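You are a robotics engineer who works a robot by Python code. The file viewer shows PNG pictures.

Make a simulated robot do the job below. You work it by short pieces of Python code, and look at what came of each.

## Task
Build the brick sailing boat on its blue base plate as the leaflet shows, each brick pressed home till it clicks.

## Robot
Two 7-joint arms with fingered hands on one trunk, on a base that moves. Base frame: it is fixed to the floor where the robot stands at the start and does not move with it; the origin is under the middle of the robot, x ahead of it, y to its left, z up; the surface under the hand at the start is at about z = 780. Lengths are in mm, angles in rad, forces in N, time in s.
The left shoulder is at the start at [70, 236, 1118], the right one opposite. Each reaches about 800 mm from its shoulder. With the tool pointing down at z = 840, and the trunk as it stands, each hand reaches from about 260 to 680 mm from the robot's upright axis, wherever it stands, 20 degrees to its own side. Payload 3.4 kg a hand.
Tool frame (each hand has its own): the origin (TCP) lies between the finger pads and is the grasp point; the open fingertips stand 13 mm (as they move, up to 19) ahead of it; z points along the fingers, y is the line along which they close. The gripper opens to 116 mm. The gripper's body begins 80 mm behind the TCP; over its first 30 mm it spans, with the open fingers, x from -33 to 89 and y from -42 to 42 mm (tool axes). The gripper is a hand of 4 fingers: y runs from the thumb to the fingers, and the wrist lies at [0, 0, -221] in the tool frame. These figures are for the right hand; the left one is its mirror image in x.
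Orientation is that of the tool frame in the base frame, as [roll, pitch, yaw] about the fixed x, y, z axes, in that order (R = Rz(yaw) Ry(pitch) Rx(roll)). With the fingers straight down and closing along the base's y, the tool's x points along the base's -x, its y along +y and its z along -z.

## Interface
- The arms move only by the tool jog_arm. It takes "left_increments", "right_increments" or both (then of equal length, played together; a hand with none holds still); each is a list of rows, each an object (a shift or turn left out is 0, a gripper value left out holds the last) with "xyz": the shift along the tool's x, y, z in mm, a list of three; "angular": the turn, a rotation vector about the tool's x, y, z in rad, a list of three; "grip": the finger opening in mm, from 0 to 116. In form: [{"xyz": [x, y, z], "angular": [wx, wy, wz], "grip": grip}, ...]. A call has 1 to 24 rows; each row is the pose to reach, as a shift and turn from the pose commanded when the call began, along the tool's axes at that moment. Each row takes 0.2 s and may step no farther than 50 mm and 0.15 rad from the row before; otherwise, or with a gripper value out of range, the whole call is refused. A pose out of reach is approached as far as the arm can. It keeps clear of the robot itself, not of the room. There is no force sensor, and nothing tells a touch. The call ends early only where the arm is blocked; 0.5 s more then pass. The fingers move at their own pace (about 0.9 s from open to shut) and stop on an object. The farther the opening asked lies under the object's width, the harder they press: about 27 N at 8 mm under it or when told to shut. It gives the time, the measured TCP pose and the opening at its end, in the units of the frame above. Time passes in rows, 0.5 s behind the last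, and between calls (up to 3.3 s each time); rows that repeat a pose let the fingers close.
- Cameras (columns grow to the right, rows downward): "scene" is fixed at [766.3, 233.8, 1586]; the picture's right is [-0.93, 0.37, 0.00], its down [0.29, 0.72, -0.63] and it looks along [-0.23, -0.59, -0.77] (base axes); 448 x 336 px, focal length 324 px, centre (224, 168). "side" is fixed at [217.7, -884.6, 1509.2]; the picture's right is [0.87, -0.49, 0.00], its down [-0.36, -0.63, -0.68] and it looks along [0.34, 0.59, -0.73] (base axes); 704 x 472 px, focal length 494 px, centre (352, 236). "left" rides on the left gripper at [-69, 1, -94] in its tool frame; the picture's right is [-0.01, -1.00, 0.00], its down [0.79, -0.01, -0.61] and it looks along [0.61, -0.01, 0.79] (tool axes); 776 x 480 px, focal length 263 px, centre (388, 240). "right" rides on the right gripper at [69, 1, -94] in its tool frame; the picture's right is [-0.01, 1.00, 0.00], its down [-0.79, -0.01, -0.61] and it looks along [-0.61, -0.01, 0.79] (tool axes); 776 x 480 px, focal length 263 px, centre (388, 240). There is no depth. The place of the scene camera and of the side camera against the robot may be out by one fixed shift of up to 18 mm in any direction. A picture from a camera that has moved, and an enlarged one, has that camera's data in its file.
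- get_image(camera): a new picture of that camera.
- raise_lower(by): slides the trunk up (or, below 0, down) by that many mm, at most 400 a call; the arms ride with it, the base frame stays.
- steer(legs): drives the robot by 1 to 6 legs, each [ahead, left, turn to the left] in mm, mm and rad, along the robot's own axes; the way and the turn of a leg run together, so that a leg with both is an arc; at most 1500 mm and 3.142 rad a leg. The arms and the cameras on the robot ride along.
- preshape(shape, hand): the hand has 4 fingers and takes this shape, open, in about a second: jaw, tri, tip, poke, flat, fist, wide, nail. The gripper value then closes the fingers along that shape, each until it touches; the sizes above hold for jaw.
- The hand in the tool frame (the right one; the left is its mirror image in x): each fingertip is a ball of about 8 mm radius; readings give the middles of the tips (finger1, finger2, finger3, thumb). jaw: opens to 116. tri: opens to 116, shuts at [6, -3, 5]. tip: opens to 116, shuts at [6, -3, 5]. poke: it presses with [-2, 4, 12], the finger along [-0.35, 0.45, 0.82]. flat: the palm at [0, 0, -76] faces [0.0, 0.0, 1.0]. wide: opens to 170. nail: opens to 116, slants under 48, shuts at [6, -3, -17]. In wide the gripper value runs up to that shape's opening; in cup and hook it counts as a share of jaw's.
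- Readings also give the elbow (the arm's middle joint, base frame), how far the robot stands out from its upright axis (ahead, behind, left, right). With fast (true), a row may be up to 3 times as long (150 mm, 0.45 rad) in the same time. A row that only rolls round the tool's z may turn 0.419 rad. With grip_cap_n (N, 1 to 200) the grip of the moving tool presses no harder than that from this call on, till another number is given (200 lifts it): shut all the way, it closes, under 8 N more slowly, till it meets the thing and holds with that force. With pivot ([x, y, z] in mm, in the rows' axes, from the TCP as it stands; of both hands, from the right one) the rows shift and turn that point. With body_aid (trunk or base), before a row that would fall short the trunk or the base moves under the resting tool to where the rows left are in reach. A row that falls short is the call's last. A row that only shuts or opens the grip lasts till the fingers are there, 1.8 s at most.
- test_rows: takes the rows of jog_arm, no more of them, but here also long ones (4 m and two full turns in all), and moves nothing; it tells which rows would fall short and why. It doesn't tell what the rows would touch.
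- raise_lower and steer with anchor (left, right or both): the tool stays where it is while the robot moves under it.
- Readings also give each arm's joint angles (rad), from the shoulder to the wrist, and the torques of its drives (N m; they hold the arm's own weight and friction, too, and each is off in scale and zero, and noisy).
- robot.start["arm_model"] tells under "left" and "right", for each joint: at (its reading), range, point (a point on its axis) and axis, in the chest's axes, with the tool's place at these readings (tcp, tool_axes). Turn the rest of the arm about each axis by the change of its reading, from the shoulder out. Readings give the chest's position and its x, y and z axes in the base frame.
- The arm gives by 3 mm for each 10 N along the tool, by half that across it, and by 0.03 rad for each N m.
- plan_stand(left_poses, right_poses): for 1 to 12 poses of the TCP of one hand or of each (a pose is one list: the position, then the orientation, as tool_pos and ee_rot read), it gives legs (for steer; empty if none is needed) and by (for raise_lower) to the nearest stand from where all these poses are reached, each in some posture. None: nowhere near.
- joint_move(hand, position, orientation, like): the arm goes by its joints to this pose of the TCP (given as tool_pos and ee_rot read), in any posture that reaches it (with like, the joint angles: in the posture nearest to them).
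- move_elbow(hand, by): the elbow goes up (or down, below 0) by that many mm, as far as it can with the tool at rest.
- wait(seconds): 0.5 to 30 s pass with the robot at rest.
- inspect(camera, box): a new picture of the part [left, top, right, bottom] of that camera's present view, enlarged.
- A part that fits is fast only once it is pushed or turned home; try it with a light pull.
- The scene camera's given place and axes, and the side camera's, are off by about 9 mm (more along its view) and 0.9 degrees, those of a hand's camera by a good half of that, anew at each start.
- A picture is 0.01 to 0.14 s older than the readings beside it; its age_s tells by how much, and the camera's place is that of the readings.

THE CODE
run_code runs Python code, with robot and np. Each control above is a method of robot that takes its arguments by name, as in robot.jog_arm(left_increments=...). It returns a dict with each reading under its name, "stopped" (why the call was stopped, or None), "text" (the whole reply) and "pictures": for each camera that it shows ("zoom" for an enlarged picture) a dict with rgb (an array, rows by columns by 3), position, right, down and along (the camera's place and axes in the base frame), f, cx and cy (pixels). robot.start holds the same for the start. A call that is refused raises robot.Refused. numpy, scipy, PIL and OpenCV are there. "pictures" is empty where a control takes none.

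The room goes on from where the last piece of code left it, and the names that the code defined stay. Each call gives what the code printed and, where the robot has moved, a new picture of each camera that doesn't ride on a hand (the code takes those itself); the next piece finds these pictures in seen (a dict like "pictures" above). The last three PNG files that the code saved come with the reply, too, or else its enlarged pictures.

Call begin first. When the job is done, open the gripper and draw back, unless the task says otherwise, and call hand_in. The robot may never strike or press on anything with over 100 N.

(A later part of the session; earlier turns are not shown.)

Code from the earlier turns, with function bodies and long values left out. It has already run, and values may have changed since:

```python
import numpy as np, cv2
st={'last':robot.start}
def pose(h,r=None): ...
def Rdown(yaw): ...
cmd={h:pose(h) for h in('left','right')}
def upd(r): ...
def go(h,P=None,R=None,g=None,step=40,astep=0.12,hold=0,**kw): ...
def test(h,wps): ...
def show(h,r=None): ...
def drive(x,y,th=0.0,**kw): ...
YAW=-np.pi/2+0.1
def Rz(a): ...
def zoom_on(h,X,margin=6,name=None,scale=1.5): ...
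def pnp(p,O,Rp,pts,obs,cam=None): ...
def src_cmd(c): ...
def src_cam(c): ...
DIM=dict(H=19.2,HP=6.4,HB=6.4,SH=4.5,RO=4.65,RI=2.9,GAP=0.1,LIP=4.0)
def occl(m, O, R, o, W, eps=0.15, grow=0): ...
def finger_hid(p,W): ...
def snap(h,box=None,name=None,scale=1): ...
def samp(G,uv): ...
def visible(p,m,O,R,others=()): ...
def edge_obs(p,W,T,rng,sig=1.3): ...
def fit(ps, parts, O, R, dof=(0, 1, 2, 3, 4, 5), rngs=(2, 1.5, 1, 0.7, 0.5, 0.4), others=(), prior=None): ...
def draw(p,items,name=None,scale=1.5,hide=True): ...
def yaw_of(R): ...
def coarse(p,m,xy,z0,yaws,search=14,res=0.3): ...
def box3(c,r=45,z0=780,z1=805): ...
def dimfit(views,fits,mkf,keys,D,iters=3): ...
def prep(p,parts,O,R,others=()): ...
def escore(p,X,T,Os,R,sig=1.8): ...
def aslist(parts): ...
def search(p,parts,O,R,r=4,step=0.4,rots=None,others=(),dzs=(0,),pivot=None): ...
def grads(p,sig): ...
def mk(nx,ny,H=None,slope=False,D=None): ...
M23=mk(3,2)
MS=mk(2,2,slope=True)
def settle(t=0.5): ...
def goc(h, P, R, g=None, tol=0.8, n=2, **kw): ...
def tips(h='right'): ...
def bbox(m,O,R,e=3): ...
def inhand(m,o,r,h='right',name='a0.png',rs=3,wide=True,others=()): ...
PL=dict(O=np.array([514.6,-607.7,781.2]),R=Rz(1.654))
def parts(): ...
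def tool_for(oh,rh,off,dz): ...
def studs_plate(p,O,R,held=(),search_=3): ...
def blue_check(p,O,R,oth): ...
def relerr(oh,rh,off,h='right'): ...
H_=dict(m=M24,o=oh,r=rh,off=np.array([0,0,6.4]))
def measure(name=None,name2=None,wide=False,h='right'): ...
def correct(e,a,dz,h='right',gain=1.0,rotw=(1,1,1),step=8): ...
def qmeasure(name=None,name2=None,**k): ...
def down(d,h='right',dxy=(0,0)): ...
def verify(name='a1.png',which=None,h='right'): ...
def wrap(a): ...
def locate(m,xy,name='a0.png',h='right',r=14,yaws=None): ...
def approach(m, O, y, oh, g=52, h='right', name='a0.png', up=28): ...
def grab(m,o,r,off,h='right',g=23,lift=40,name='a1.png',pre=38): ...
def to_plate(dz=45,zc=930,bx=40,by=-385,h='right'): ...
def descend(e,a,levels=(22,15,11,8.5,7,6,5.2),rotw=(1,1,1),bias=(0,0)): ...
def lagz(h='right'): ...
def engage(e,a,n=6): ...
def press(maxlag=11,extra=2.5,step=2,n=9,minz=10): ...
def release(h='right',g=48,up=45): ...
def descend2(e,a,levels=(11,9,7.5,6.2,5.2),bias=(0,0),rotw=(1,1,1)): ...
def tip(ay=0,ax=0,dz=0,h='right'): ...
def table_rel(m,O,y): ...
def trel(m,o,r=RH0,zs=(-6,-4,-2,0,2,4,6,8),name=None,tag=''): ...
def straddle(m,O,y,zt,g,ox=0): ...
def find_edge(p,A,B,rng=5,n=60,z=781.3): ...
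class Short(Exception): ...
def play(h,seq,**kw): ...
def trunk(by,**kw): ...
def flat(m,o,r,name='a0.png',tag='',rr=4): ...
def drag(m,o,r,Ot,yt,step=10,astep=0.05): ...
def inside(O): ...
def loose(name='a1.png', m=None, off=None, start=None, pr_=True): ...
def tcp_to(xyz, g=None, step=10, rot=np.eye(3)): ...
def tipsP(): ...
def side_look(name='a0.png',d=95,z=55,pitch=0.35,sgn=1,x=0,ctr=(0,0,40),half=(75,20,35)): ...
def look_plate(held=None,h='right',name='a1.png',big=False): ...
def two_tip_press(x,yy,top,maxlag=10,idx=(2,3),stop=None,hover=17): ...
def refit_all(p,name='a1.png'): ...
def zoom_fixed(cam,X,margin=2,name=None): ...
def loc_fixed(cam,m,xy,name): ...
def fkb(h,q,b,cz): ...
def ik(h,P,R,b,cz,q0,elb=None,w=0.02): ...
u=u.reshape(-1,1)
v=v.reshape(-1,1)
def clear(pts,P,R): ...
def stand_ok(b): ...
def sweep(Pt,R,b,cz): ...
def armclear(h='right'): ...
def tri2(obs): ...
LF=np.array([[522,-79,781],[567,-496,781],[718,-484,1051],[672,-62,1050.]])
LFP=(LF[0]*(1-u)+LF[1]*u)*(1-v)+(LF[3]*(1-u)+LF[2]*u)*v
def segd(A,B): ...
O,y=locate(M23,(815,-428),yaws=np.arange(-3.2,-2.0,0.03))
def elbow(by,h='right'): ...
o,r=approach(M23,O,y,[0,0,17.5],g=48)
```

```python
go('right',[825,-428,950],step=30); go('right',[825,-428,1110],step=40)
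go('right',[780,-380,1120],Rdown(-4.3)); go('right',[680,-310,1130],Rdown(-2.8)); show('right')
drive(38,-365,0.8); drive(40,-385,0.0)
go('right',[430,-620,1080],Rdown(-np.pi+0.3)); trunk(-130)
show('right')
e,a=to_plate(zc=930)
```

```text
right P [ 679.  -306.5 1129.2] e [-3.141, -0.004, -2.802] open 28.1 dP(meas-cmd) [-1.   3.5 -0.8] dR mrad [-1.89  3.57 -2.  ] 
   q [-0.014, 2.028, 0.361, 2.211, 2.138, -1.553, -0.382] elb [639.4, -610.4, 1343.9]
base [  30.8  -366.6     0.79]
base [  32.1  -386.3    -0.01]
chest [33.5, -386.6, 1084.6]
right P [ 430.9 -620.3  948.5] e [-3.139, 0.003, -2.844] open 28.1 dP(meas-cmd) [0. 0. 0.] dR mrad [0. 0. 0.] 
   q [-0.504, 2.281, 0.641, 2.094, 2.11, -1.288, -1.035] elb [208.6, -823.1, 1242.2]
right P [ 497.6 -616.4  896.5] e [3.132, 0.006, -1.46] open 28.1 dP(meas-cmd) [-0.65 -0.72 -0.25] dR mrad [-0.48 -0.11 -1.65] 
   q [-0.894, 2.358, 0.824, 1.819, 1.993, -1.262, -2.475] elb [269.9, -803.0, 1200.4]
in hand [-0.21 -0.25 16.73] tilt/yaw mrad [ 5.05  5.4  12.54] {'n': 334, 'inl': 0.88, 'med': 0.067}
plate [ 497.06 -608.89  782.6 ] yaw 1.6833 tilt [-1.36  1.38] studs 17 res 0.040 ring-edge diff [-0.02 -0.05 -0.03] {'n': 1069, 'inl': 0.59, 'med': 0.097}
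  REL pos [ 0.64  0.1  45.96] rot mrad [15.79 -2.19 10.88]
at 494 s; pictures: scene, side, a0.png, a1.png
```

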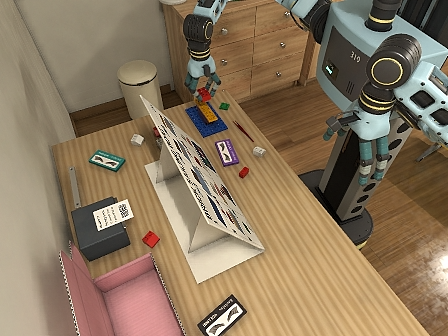

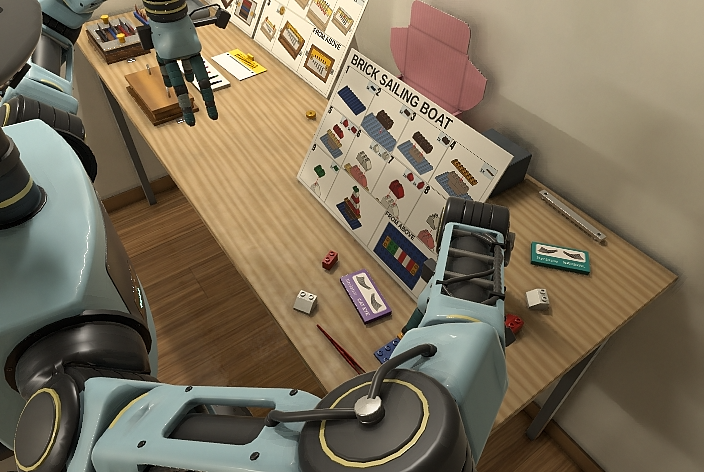

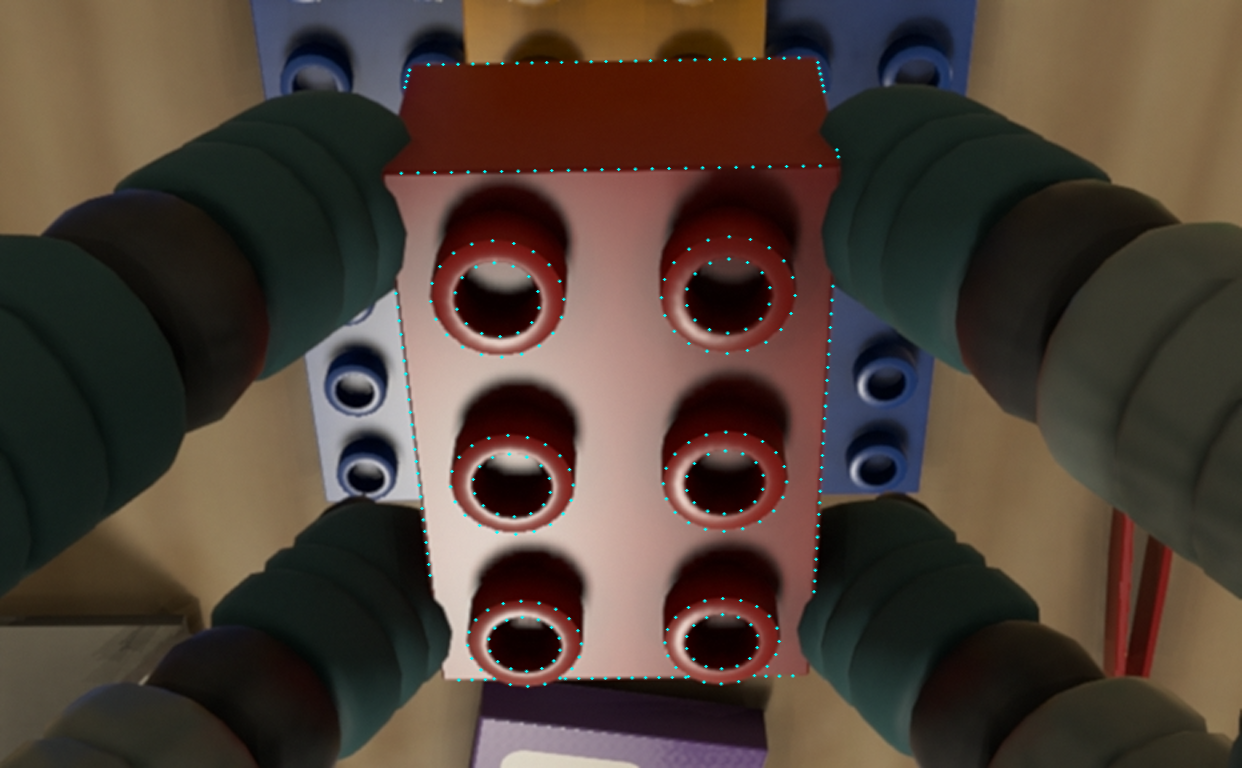

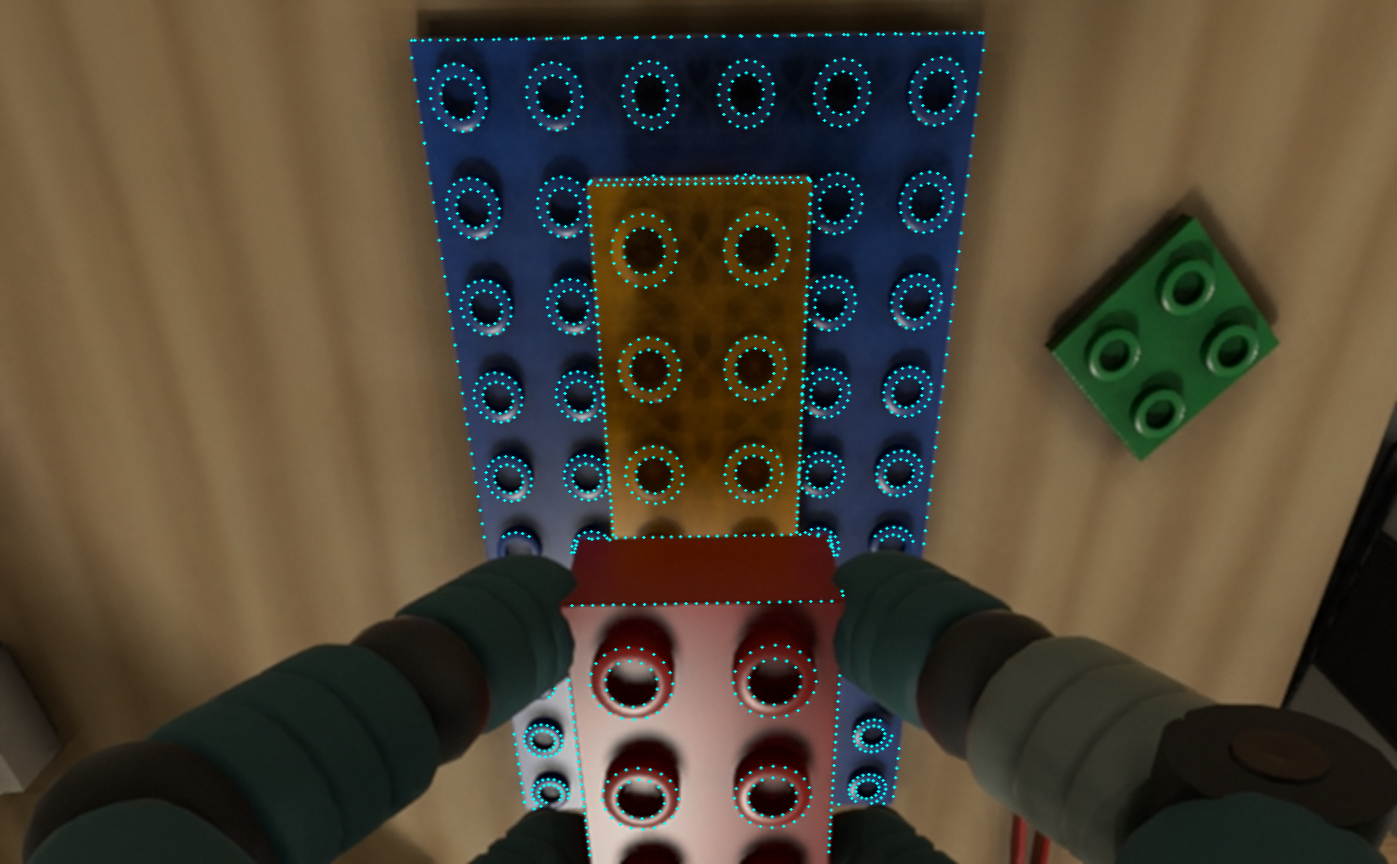

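```python
def _lp(held=None,h='right',name='a1.png',big=False):
    P,Rt=pose(h); O,R=PL['O'],PL['R']
    B=np.vstack([bbox(m,O+R@a,R@b,0) for m,a,b in parts()])
    p=zoom_on(h,B,margin=10 if big else 2)
    oth=[(held[0],P+Rt@held[1],Rt@held[2])] if held else []
    pts,o=studs_plate(p,O,R,oth,7 if big else 3); O=O+R[:,:2]@np.median(o[:,4:],0)
    pts,o=studs_plate(p,O,R,oth,2); O,R,e=pnp(p,O,R,pts,o)
    pts,o=studs_plate(p,O,R,oth,0.8); O,R,e=pnp(p,O,R,pts,o)
    O2,R2,info=fit(p,parts(),O,R,rngs=(.8,.5,.4),others=oth)
    print('plate',O2,'yaw %.4f'%yaw_of(R2),'tilt',R2[:2,2]*1000,'studs',len(o),'res %.3f'%np.median(abs(e)),'ring-edge diff',R.T@(O2-O),info)
    if info['inl']<0.45 or np.linalg.norm(R2[:2,2])>0.015: print('!!! weak plate fit')
    PL.update(O=O2,R=R2)
    if name: draw(p,[(m,O2+R2@a,R2@b) for m,a,b in parts()]+oth,name,1.8)
    return p
e,a=qmeasure()
e,a=descend(e,a)
e,a=engage(e,a); e,a=qmeasure('a1.png')
```

```text
rel [ 0.78  0.16 45.93] rot [16. -1. 11.] | hand [-0.2  -0.24 16.72] [ 5.  5. 13.] | lag z -0.3 | plate [ 497.08 -608.91  782.65] | tq [10.61, 3.51, 6.21, -3.3]
rel [ 0.56  0.4  23.05] rot [4. 1. 3.] | hand [-0.13 -0.27 16.74] [ 4.  9. 13.] | lag z 0.2 | plate [ 496.7  -608.62  782.04] | tq [10.09, 3.2, 6.09, -3.2]
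rel [ 0.4  -0.24 14.52] rot [5. 1. 3.] | hand [-0.08 -0.26 16.68] [ 5.  9. 13.] | lag z -1.1 | plate [ 497.32 -608.09  781.32] | tq [10.47, 2.49, 6.16, -2.73]
rel [-0.56 -0.42 11.45] rot [9. 3. 6.] | hand [ 0.01 -0.26 16.56] [ 9. 11. 15.] | lag z -0.4 | plate [ 497.04 -608.16  781.61] | tq [10.76, 2.54, 6.13, -2.88]
rel [-0.87 -0.34  7.85] rot [6. 6. 7.] | hand [-0.05 -0.19 16.67] [12.  9. 16.] | lag z -1.2 | plate [ 496.81 -607.29  781.4 ] | tq [10.24, 3.09, 6.05, -2.92]
rel [ 0.19 -0.46  6.95] rot [6. 6. 7.] | hand [-0.04 -0.19 16.68] [13. 10. 16.] | lag z -0.8 | plate [ 496.61 -606.9   781.79] | tq [10.02, 3.33, 6.16, -3.0]
rel [0.72 0.76 5.22] rot [6. 5. 7.] | hand [-0.13 -0.17 16.75] [13.  9. 17.] | lag z -2.0 | plate [ 497.82 -606.79  781.36] | tq [10.31, 2.58, 6.05, -2.98]
rel [-0.18 -0.14  6.02] rot [ 2. -1. -1.] | hand [-0.04 -0.2  16.64] [12. 10. 17.] | lag z -1.0 | plate [ 497.03 -608.37  781.69] | tq [10.52, 2.48, 6.23, -3.23]
rel [ 0.31 -0.32  4.59] rot [ 3. -1. -2.] | hand [-0.05 -0.18 16.65] [13.  9. 17.] | lag z -2.3 | plate [ 497.58 -608.14  780.79] | tq [10.77, 2.88, 6.17, -2.58]
rel [0.19 0.15 4.16] rot [ 3. -2. -2.] | hand [-0.07 -0.17 16.69] [13.  9. 17.] | lag z -1.6 | plate [ 497.6  -608.08  780.87] | tq [10.02, 2.5, 6.07, -2.88]
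rel [-0.13  0.01  3.62] rot [ 2. -1.  1.] | hand [-0.07 -0.18 16.62] [13. 10. 17.] | lag z -0.8 | plate [ 497.26 -607.36  781.28] | tq [9.22, 2.94, 5.3, -2.53]
rel [-0.11  0.01  3.61] rot [ 2. -1.  1.] | hand [-0.07 -0.18 16.62] [13. 10. 17.] | lag z -0.8 | plate [ 497.26 -607.37  781.3 ] | tq [9.22, 2.94, 5.3, -2.53]
at 502 s; pictures: scene, side, a1.png
```

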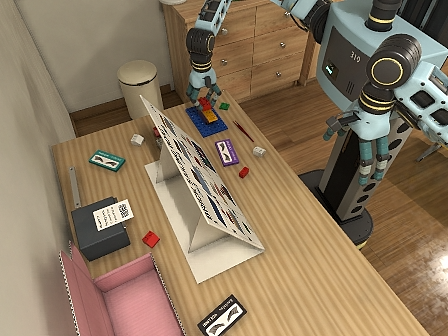

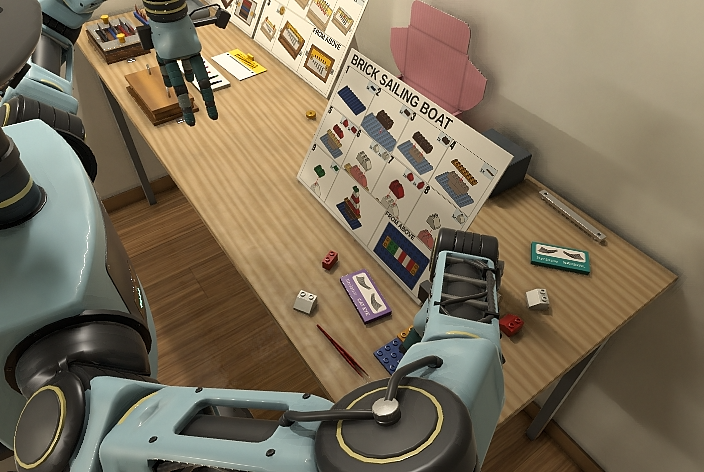

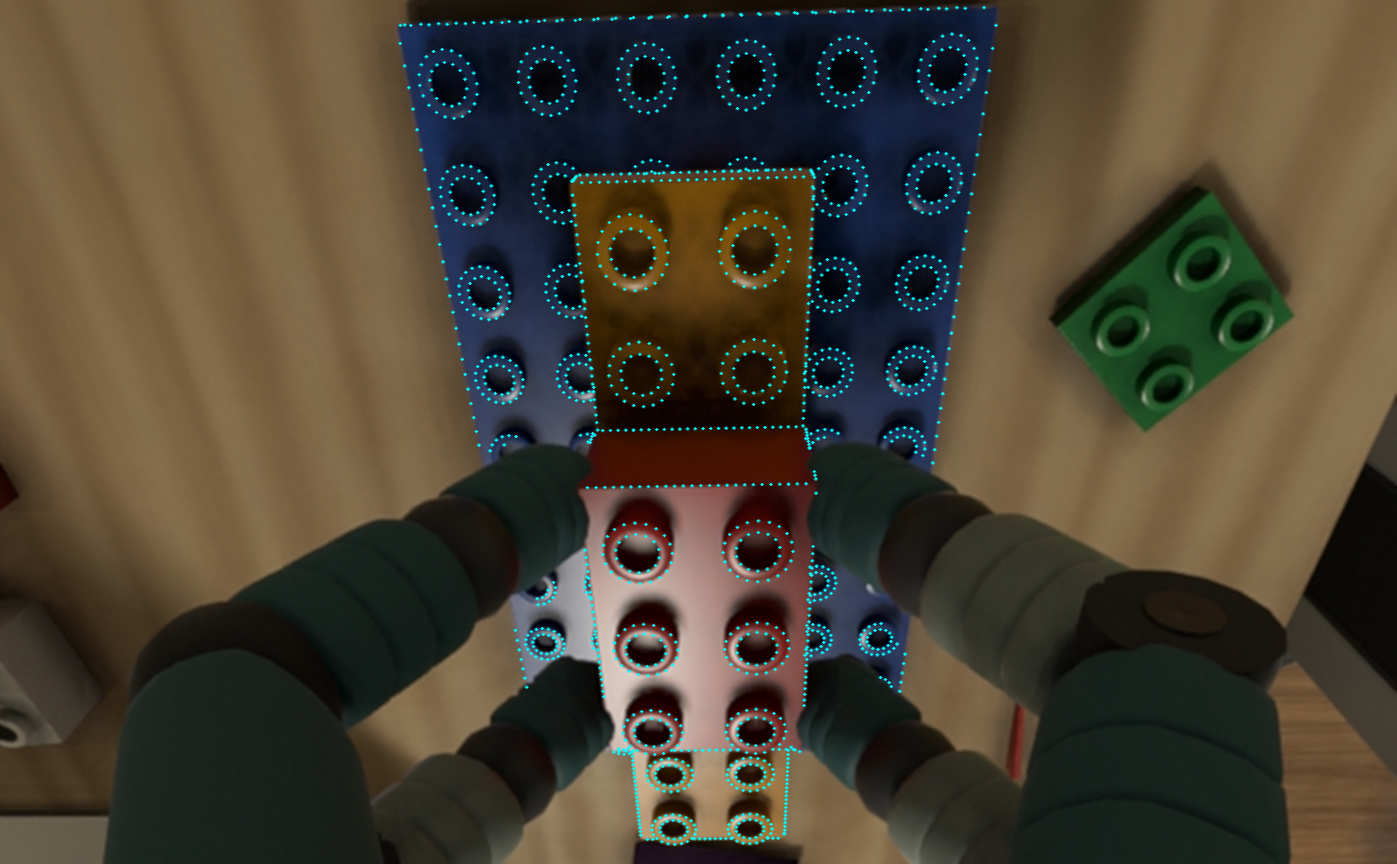

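```python
e,a=press()
if e[2]<0.5 and abs(a).max()<0.02:
    for i in range(3):
        if lagz()-st['lag0']>13.5 or H_['o'][2]<12.5: break
        down(2); e,a=qmeasure()
    release()
```

```text
rel [-0.11  0.04  3.42] rot [2. 4. 1.] | hand [ 0.04 -0.18 16.48] [13. 12. 17.] | lag z 1.0 | plate [ 497.15 -607.21  781.44] | tq [8.67, 3.62, 5.43, -2.25]
rel [-0.14 -0.04  3.25] rot [2. 3. 1.] | hand [ 0.02 -0.25 16.25] [13. 12. 17.] | lag z 2.2 | plate [ 497.09 -607.39  781.02] | tq [7.13, 2.69, 3.76, -1.3]
rel [-0.09 -0.02  2.74] rot [-0.  3.  0.] | hand [-0.01 -0.1  15.86] [12. 13. 16.] | lag z 3.5 | plate [ 496.3  -608.46  781.23] | tq [5.8, 2.74, 2.87, -1.79]
rel [-0.08 -0.06  0.94] rot [ 1.  5. -1.] | hand [-0.04 -0.07 15.86] [12. 15. 15.] | lag z 3.7 | plate [ 496.95 -608.35  781.23] | tq [6.92, 2.5, 3.02, -2.0]
rel [-0.03 -0.01  0.02] rot [-0.  4. -0.] | hand [-0.12 -0.1  15.8 ] [12. 14. 15.] | lag z 5.0 | plate [ 496.69 -608.32  781.5 ] | tq [5.67, 2.92, 2.01, -2.15]
rel [-0.03 -0.04 -0.13] rot [ 3.  6. -0.] | hand [-0.02 -0.12 15.5 ] [16. 15. 15.] | lag z 7.0 | plate [ 496.81 -608.26  781.46] | tq [2.35, 2.85, -0.17, 0.27]
rel [-0.03 -0.05 -0.09] rot [ 3.  7. -1.] | hand [ 0.02 -0.18 15.24] [18. 16. 14.] | lag z 8.8 | plate [ 496.06 -607.37  781.48] | tq [0.88, 2.91, -0.96, 0.77]
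rel [-0.06 -0.05 -0.08] rot [ 2.  7. -1.] | hand [-0.07 -0.15 15.1 ] [19. 10. 13.] | lag z 10.6 | plate [ 496.01 -607.48  781.39] | tq [-1.1, 3.72, -1.99, 0.45]
rel [-0.04 -0.05 -0.15] rot [ 4.  7. -1.] | hand [-0.05 -0.11 15.  ] [20. 11. 13.] | lag z 12.5 | plate [ 495.83 -607.35  781.48] | tq [-1.81, 3.75, -2.54, 0.8]
rel [-0.03 -0.03 -0.06] rot [ 3.  5. -1.] | hand [-0.18 -0.12 16.01] [13.  9. 12.] | lag z 1.4 | plate [ 496.81 -607.4   781.28] | tq [8.52, 2.4, 3.85, -1.97]
   tips [[19.4, 31.2, 5.4], [-19.0, 32.1, 3.7], [-18.6, -31.7, 3.9], [19.0, -31.5, 5.0]] open 48.0
plate [ 496.82 -608.62  781.42] yaw 1.6768 tilt [0.81 0.78] studs 26 res 0.036 ring-edge diff [ 0.   -0.03 -0.04] {'n': 2344, 'inl': 0.52, 'med': 0.11}
part 4 off [-0.15  0.15  0.18] rot [ 9.  6. -0.] {'n': 395, 'inl': 0.85, 'med': 0.072}
at 513 s; pictures: scene, side, a1.png
```

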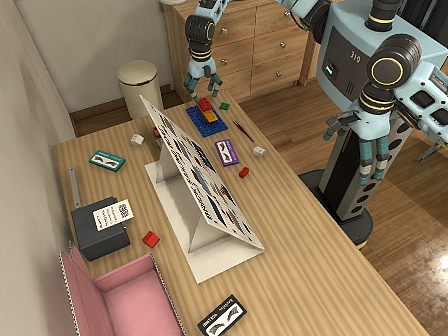

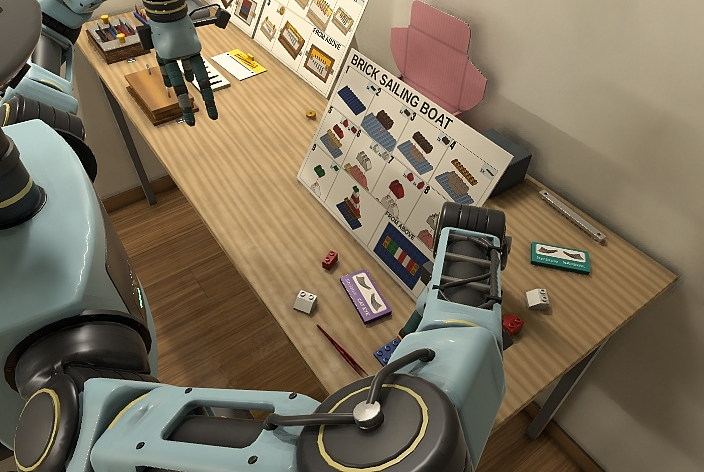

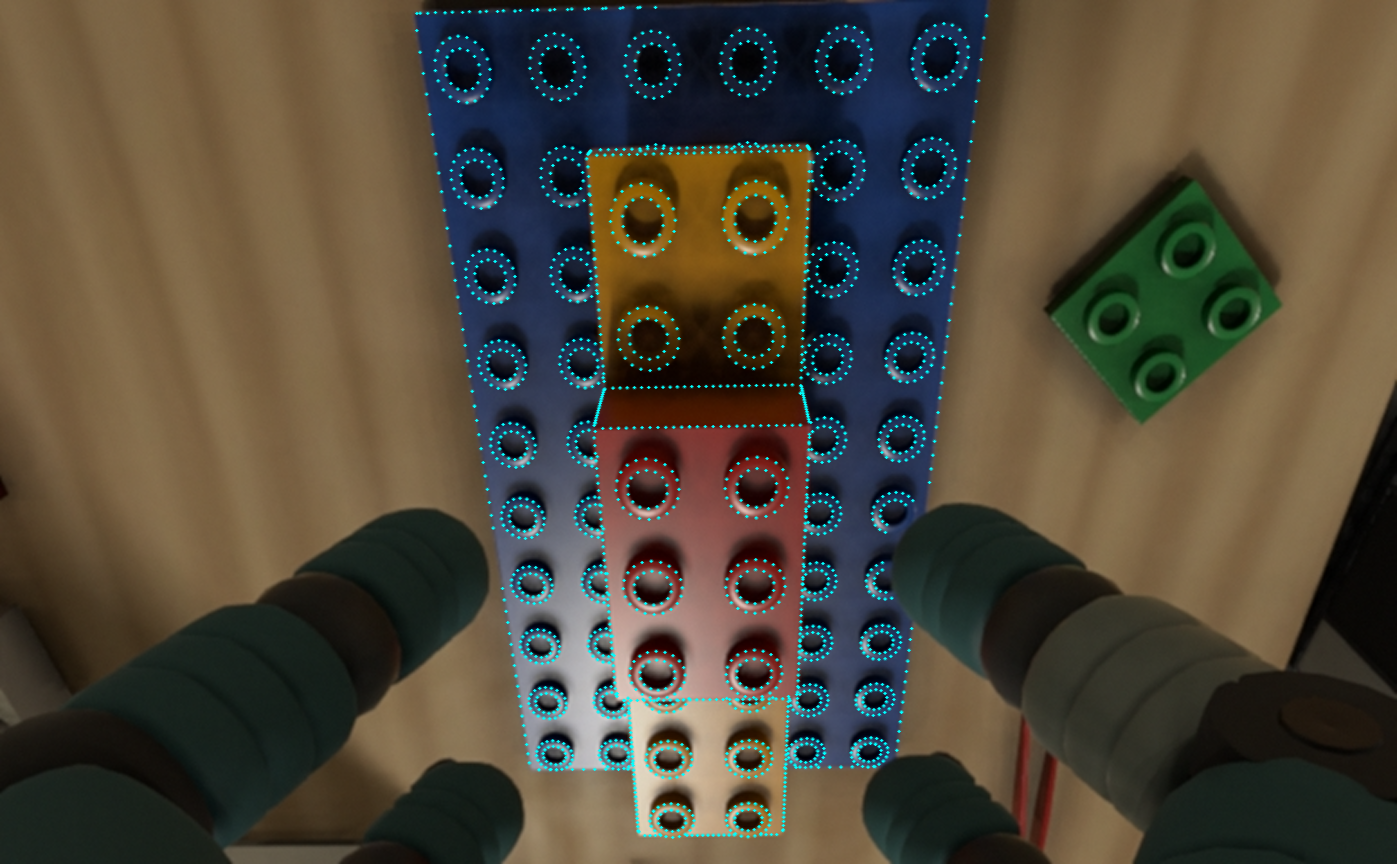

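```python
go('right',[480,-640,960],Rdown(YAW),g=50)
print(stand_ok(np.array([175,-365,0.05])))
drive(175,-365,0.05)
test('right',[([672,-630,950],Rdown(YAW)),([672,-595,797],Rdown(YAW))])
go('right',[672,-630,950],Rdown(YAW)); goc('right',[672,-625,850],Rdown(YAW)); show('right'); print(armclear())
O,y=locate(MS,(672,-610))
p=zoom_on('right',bbox(MS,O,Rz(y),6),margin=3)
D,f_=dimfit([p],[(O,Rz(y))],lambda D:mk(2,2,slope=True,D=D),['LIP'],DIM,3)
draw(p,[(MS,O,Rz(y))],'a1.png',1.5)
```

```text
(np.float64(67.32973116351039), np.float64(192.68636247801084))
base [ 174.9  -359.2     0.06]
every row is in reach
right fingertips at the last pose, as now bent (base frame): [[641.0, -616.0, 793.0], [637.0, -578.0, 793.0], [703.0, -572.0, 794.0], [707.0, -610.0, 793.0]]
right P [ 673.1 -624.5  850. ] e [-3.139, 0.004, -1.468] open 49.3 dP(meas-cmd) [-0.27 -1.34 -0.57] dR mrad [ 4.24 -2.17  2.79] 
   q [-0.953, 2.257, 0.73, 1.737, 1.913, -1.19, -2.569] elb [429.2, -782.1, 1174.0]
{'upper': 417, 'fore': 149, 'hand': 136, 'cam': 179}
found [ 670.04 -601.21  779.37] yaw 1.687 ring 0.73 [0.585, 0.719] {'n': 266, 'inl': 0.67, 'med': 0.052}
{'LIP': np.float64(4.78)} 0.045
{'LIP': np.float64(4.83)} 0.037
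{'LIP': np.float64(4.85)} 0.033
at 519 s; pictures: scene, side, a0.png, a1.png
```

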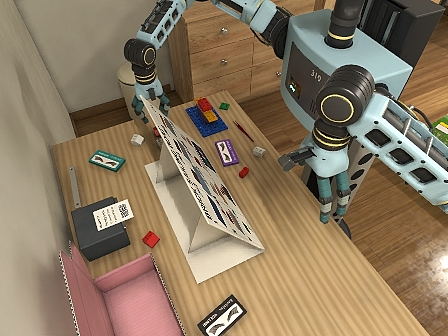

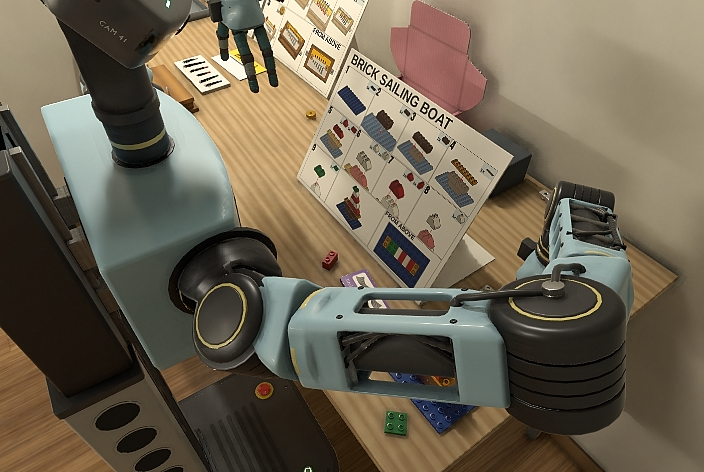

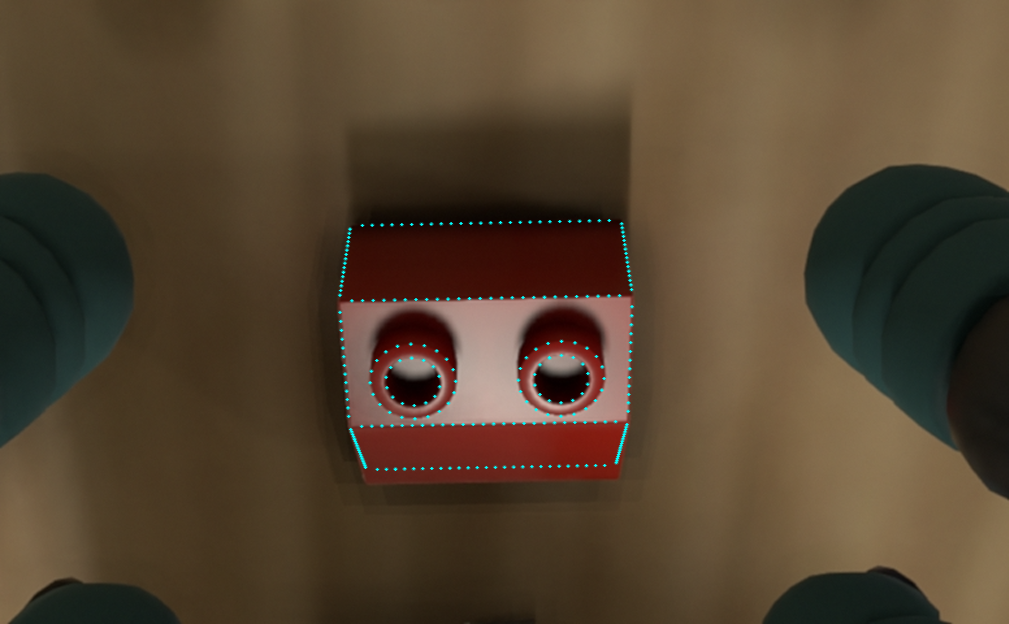

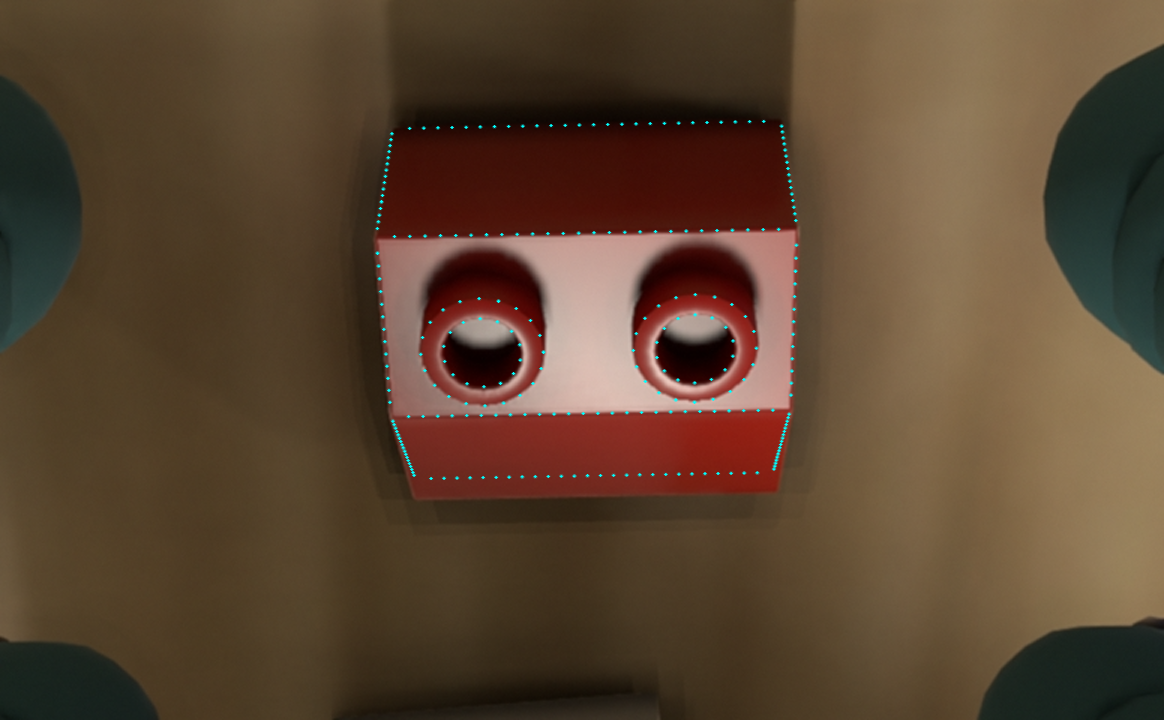

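```python
for L in np.arange(5.5,9.1,0.5):
    D=dict(DIM,LIP=L); m=mk(2,2,slope=True,D=D); O2,R2,info=fit(p,m,O,Rz(y),dof=(0,1,2,5),rngs=(.5,.4))
    X,T=prep(p,aslist(m),O2,R2); k=X[:,0]>15; print(L,O2,info,escore(p,X[k],T[k],O2[None],R2,1.3))
```

```text
5.5 [ 670.04 -601.25  779.4 ] {'n': 264, 'inl': 0.64, 'med': 0.061} [0.13]
6.0 [ 670.06 -601.34  779.58] {'n': 264, 'inl': 0.65, 'med': 0.075} [0.22]
6.5 [ 670.06 -601.41  779.73] {'n': 264, 'inl': 0.7, 'med': 0.083} [0.51]
7.0 [ 670.04 -601.55  780.09] {'n': 264, 'inl': 0.84, 'med': 0.088} [0.77]
7.5 [ 670.02 -601.28  779.42] {'n': 262, 'inl': 0.8, 'med': 0.057} [0.78]
8.0 [ 670.01 -601.24  779.34] {'n': 262, 'inl': 0.72, 'med': 0.062} [0.58]
8.5 [ 670.   -601.2   779.31] {'n': 262, 'inl': 0.76, 'med': 0.059} [0.05]
9.0 [ 670.   -601.17  779.24] {'n': 262, 'inl': 0.74, 'med': 0.059} [0.03]
at 519 s; pictures: none, as the robot has not moved
```

```python
DIM['LIP']=7.3; MS=mk(2,2,slope=True)
O[2]=780.5
o,r=approach(MS,O,y,[18,0,16],g=46); print(armclear()); show('right')
assert abs(o[0]-18)<1.8 and abs(o[1])<2.5
grab(MS,o,r,[32,0,51.2],g=23,lift=30)
settle(2); o,r,_=inhand(MS,H_['o'],H_['r'],name=None); tips()
```

```text
brick in tool [18.22  0.11 15.9 ] rot [-1.  1. -5.] {'n': 262, 'inl': 0.9, 'med': 0.051}
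{'upper': 388, 'fore': 101, 'hand': 94, 'cam': 135}
right P [ 667.6 -583.3  797. ] e [3.141, 0.001, -1.448] open 45.9 dP(meas-cmd) [0.55 0.38 0.03] dR mrad [0.92 0.71 3.77] 
   q [-1.089, 2.381, 0.73, 1.738, 1.871, -1.049, -2.464] elb [461.1, -755.6, 1164.1]
   tips [[18.8, 23.5, 5.0], [-19.2, 10.2, 2.2], [-18.9, -8.6, 2.0], [19.4, -21.1, 5.2]] open 22.7
in hand [18.26  0.23 14.79] tilt/yaw mrad [-0.66 -2.5   0.4 ] {'n': 262, 'inl': 0.95, 'med': 0.022}
in hand [18.24  0.15 14.8 ] tilt/yaw mrad [-0.39 -3.95  0.41] {'n': 262, 'inl': 0.95, 'med': 0.023}
   tips [[18.8, 22.6, 4.7], [-19.6, 11.7, 1.9], [-20.3, -10.9, 2.3], [19.4, -21.1, 5.2]] open 23.5
at 528 s; pictures: scene, side, a0.png, a1.png
```

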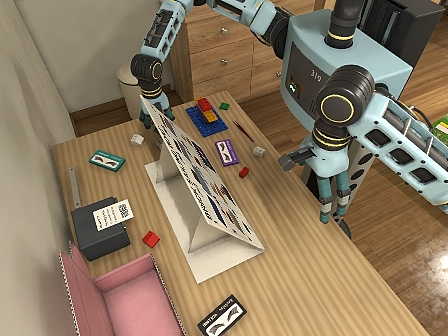

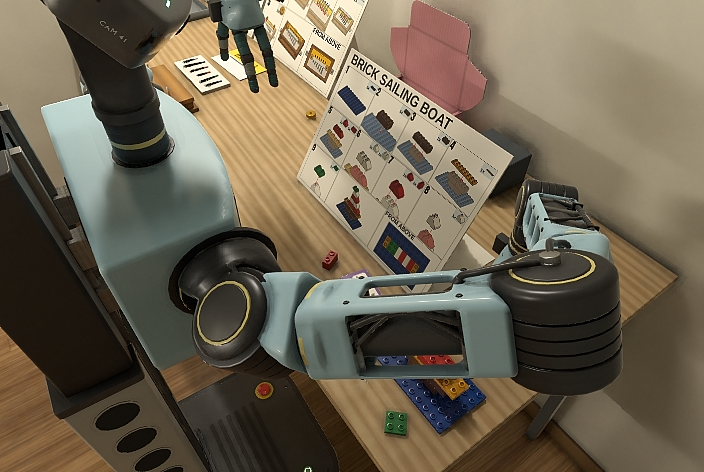

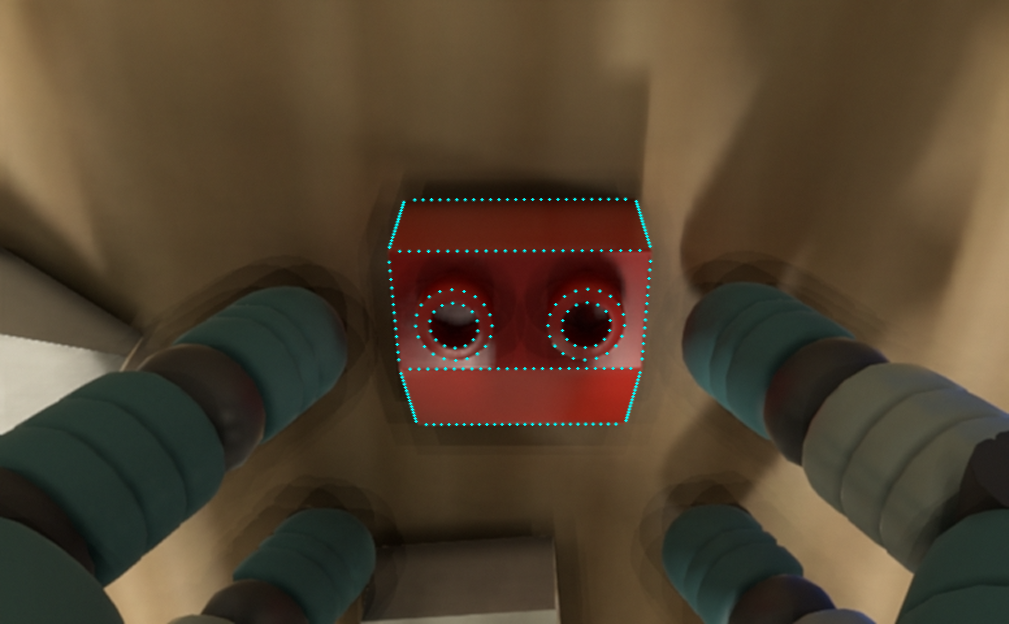

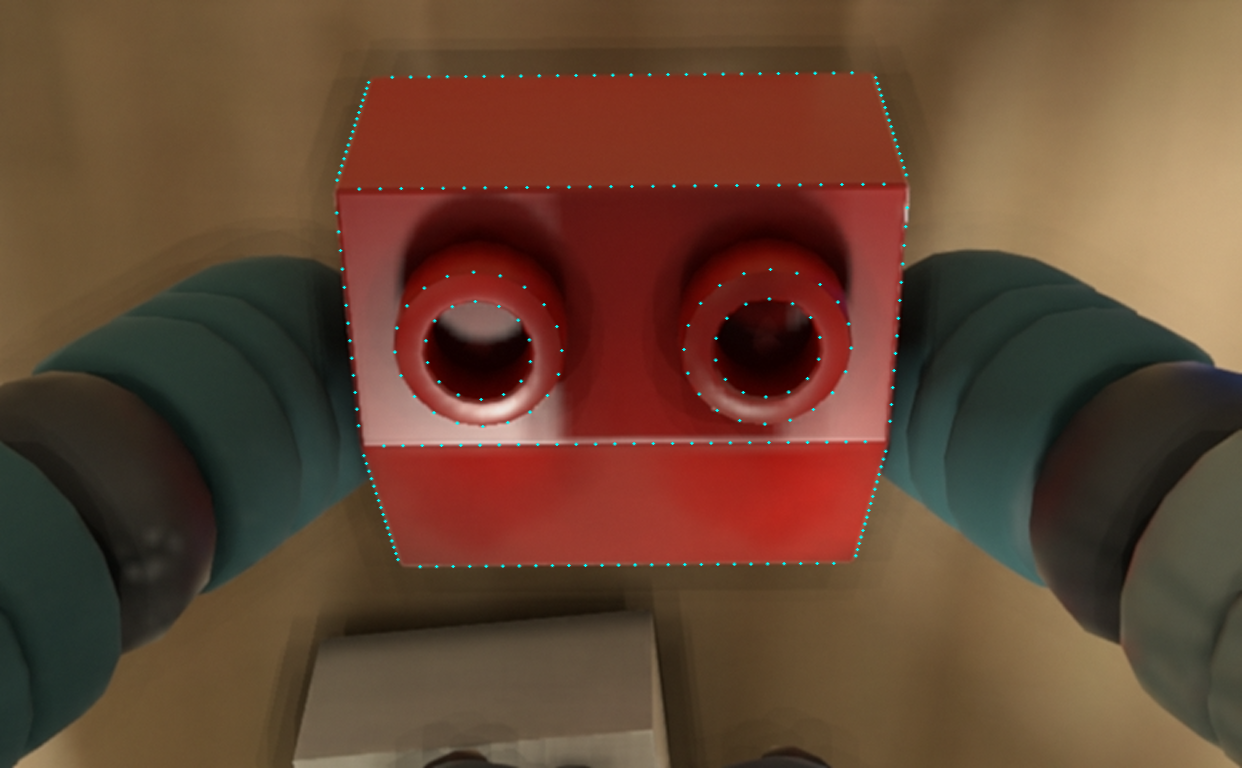

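```python
for g in(16,8,0):
    go('right',g=g,hold=3); settle(1); tips(); H_['o'],H_['r'],_=inhand(MS,H_['o'],H_['r'],name='a0.png')
p=snap('right',[288,130,488,310],'a1.png',1.3)
```

```text
tips [[18.8, 22.6, 4.7], [-18.3, 6.4, -0.2], [-19.0, -5.2, 0.3], [19.0, -19.1, 3.7]] open 21.7
in hand [18.24  0.55 14.49] tilt/yaw mrad [-17.51  -3.88  -0.22] {'n': 252, 'inl': 0.94, 'med': 0.026}
   tips [[18.8, 22.6, 4.7], [-19.1, 5.0, 1.0], [-19.1, -3.7, 0.1], [19.0, -19.1, 3.7]] open 21.0
in hand [18.25  0.58 14.45] tilt/yaw mrad [-16.56  -3.53  -0.7 ] {'n': 252, 'inl': 0.92, 'med': 0.027}
   tips [[18.8, 22.6, 4.7], [-19.1, 5.0, 1.0], [-19.1, -3.7, 0.1], [19.0, -19.1, 3.7]] open 21.0
in hand [18.24  0.58 14.46] tilt/yaw mrad [-16.36  -3.63  -0.56] {'n': 252, 'inl': 0.92, 'med': 0.027}
at 535 s; pictures: scene, side, a0.png, a1.png
```

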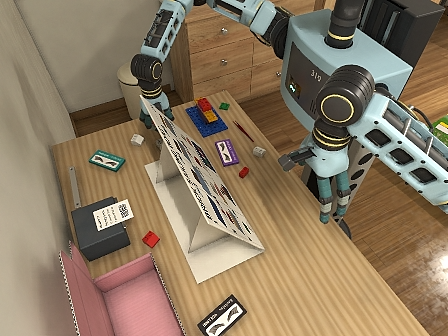

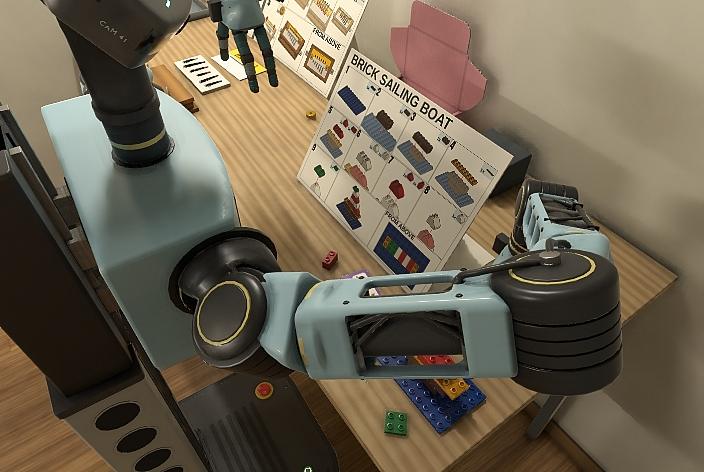

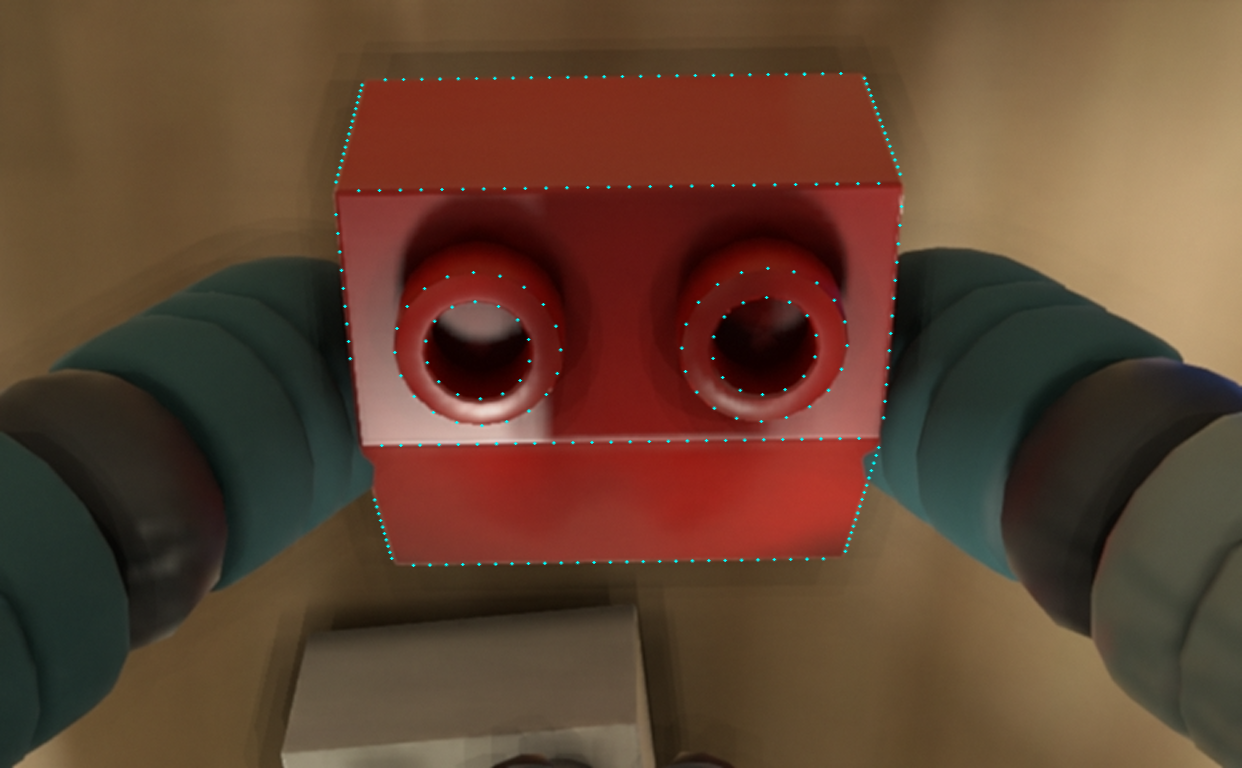

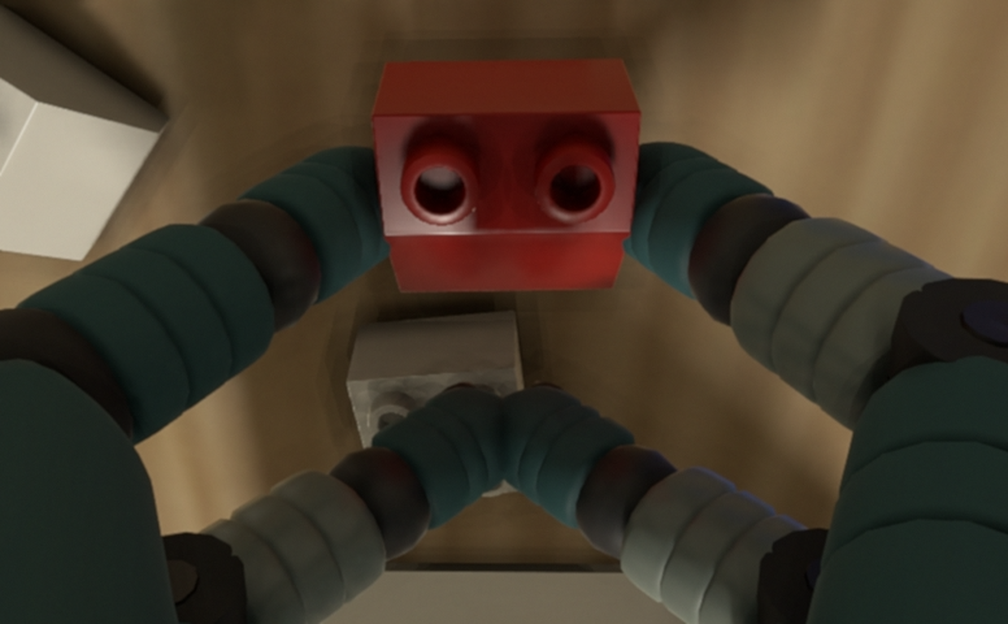

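```python
go('right',[665,-630,880],step=25); go('right',[600,-630,940])
e,a=to_plate(zc=940)
e,a=descend(e,a,levels=(30,23,14),bias=(2.5,0))
e,a=descend2(e,a,bias=(0.2,0))
e,a=engage(e,a); e,a=qmeasure('a1.png','a0.png')
```

```text
base [  31.8  -382.4    -0.01]
right P [ 493.5 -558.6  891.9] e [3.123, -0.002, -1.463] open 21.3 dP(meas-cmd) [ 0.66  0.34 -1.34] dR mrad [2.15 1.58 1.18] 
   q [-0.942, 2.466, 0.897, 1.843, 2.002, -1.244, -2.33] elb [297.1, -774.8, 1205.5]
in hand [18.13  0.37 15.01] tilt/yaw mrad [-9.62  1.52 -0.37] {'n': 242, 'inl': 0.92, 'med': 0.024}
plate [ 496.71 -608.2   780.92] yaw 1.6790 tilt [ 1.82 -2.2 ] studs 12 res 0.029 ring-edge diff [ 0.08 -0.04 -0.06] {'n': 1257, 'inl': 0.41, 'med': 0.136}
!!! weak plate fit
  REL pos [-0.28 -1.36 44.75] rot mrad [ 7.4   5.9  -0.81]
in hand [18.19  0.36 14.95] tilt/yaw mrad [-9.46  2.72 -0.59] {'n': 241, 'inl': 0.9, 'med': 0.034}
plate [ 497.07 -607.45  781.28] yaw 1.6797 tilt [ 0.03 -2.43] studs 11 res 0.050 ring-edge diff [ 0.12 -0.01 -0.19] {'n': 1119, 'inl': 0.43, 'med': 0.13}
!!! weak plate fit
  REL pos [ 2.91  0.93 30.72] rot mrad [ 2.36 12.13 -0.72]

rel [ 2.91  0.93 30.72] rot [ 2. 12. -1.] | hand [18.19  0.36 14.95] [-9.  3. -1.] | lag z -0.4 | plate [ 497.07 -607.45  781.28] | tq [10.17, 2.41, 6.06, -3.41]
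in hand [18.21  0.03 14.98] tilt/yaw mrad [ 1.02  3.25 -0.85] {'n': 245, 'inl': 0.91, 'med': 0.036}
plate [ 495.76 -607.32  781.09] yaw 1.6778 tilt [ 1.45 -1.54] studs 10 res 0.028 ring-edge diff [ 0.03 -0.03 -0.04] {'n': 1059, 'inl': 0.42, 'med': 0.13}
!!! weak plate fit
  REL pos [ 3.86 -1.14 23.28] rot mrad [ 8.33 -0.06 -1.01]

rel [ 3.86 -1.14 23.28] rot [ 8. -0. -1.] | hand [18.21  0.03 14.98] [ 1.  3. -1.] | lag z -0.3 | plate [ 495.76 -607.32  781.09] | tq [10.23, 1.79, 6.04, -2.83]
rel [ 2.05  0.4  13.31] rot [23.  1. -2.] | hand [18.27 -0.1  14.98] [16.  5. -2.] | lag z -0.3 | plate [ 497.34 -607.43  781.66] | tq [10.17, 2.45, 5.79, -2.96]
rel [-0.17  0.13 11.37] rot [13. -5. -3.] | hand [18.25 -0.09 14.96] [17.  3. -3.] | lag z -0.3 | plate [ 496.62 -608.18  781.32] | tq [10.05, 2.25, 6.12, -3.24]
rel [-0.22  0.12  9.74] rot [ 6. -1. -3.] | hand [18.13 -0.1  15.1 ] [17.  1. -3.] | lag z -0.1 | plate [ 495.64 -607.86  780.63] | tq [10.79, 2.45, 5.93, -2.81]
in hand [18.17 -0.09 14.98] tilt/yaw mrad [17.    0.09 -3.21] {'n': 249, 'inl': 0.76, 'med': 0.063}
plate [ 495.59 -607.6   781.14] yaw 1.6771 tilt [ 0.61 -3.43] studs 10 res 0.050 ring-edge diff [ 0.13 -0.02 -0.25] {'n': 1031, 'inl': 0.43, 'med': 0.126}
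!!! weak plate fit
  REL pos [0.36 0.22 7.97] rot mrad [ 6.18 -2.44 -2.67]

rel [0.36 0.22 7.97] rot [ 6. -2. -3.] | hand [18.17 -0.09 14.98] [17.  0. -3.] | lag z 0.7 | plate [ 495.59 -607.6   781.14] | tq [10.22, 1.6, 5.72, -2.78]
rel [1.2  0.22 6.2 ] rot [ 5. -6. -3.] | hand [18.04 -0.11 15.14] [17. -2. -3.] | lag z 1.6 | plate [ 496.5  -607.98  781.88] | tq [10.28, 1.55, 5.73, -2.69]
in hand [18.11 -0.09 15.01] tilt/yaw mrad [18.99  1.19 -2.61] {'n': 249, 'inl': 0.74, 'med': 0.068}
plate [ 497.15 -608.44  782.22] yaw 1.6777 tilt [-0.23 -2.6 ] studs 10 res 0.040 ring-edge diff [ 0.16 -0.02 -0.36] {'n': 1067, 'inl': 0.42, 'med': 0.127}
!!! weak plate fit
  REL pos [-0.18  0.38  4.48] rot mrad [ 8.91 -2.26 -2.68]

rel [-0.18  0.38  4.48] rot [ 9. -2. -3.] | hand [18.11 -0.09 15.01] [19.  1. -3.] | lag z 1.1 | plate [ 497.15 -608.44  782.22] | tq [10.42, 1.71, 5.82, -2.85]
rel [-0.36  0.03  4.31] rot [ 7. -2.  0.] | hand [18.22 -0.08 14.81] [18.  2. -1.] | lag z -0.1 | plate [ 496.88 -609.27  780.48] | tq [10.19, 2.31, 5.81, -3.2]
in hand [18.23 -0.11 14.64] tilt/yaw mrad [18.73 -2.2  -1.2 ] {'n': 249, 'inl': 0.71, 'med': 0.057}
plate [ 496.97 -609.3   781.39] yaw 1.6752 tilt [2.78 0.33] studs 10 res 0.037 ring-edge diff [ 0.07 -0.07 -0.27] {'n': 1061, 'inl': 0.4, 'med': 0.132}
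!!! weak plate fit
  REL pos [0.02 0.01 3.51] rot mrad [ 7.35 -6.23  1.24]

rel [0.02 0.01 3.51] rot [ 7. -6.  1.] | hand [18.23 -0.11 14.64] [19. -2. -1.] | lag z 0.8 | plate [ 496.97 -609.3   781.39] | tq [9.81, 2.52, 5.34, -2.65]
in hand [18.21 -0.11 14.66] tilt/yaw mrad [18.62 -2.07 -1.16] {'n': 249, 'inl': 0.73, 'med': 0.058}
plate [ 496.94 -609.25  781.48] yaw 1.6755 tilt [ 2.99 -0.16] studs 10 res 0.051 ring-edge diff [ 0.04 -0.06 -0.24] {'n': 1056, 'inl': 0.43, 'med': 0.117}
!!! weak plate fit
  REL pos [ 0.01 -0.02  3.38] rot mrad [ 7.07 -5.6   0.94]

rel [ 0.01 -0.02  3.38] rot [ 7. -6.  1.] | hand [18.21 -0.11 14.66] [19. -2. -1.] | lag z 0.8 | plate [ 496.94 -609.25  781.48] | tq [9.81, 2.52, 5.34, -2.65]
at 554 s; pictures: scene, side, a0.png, a1.png
```

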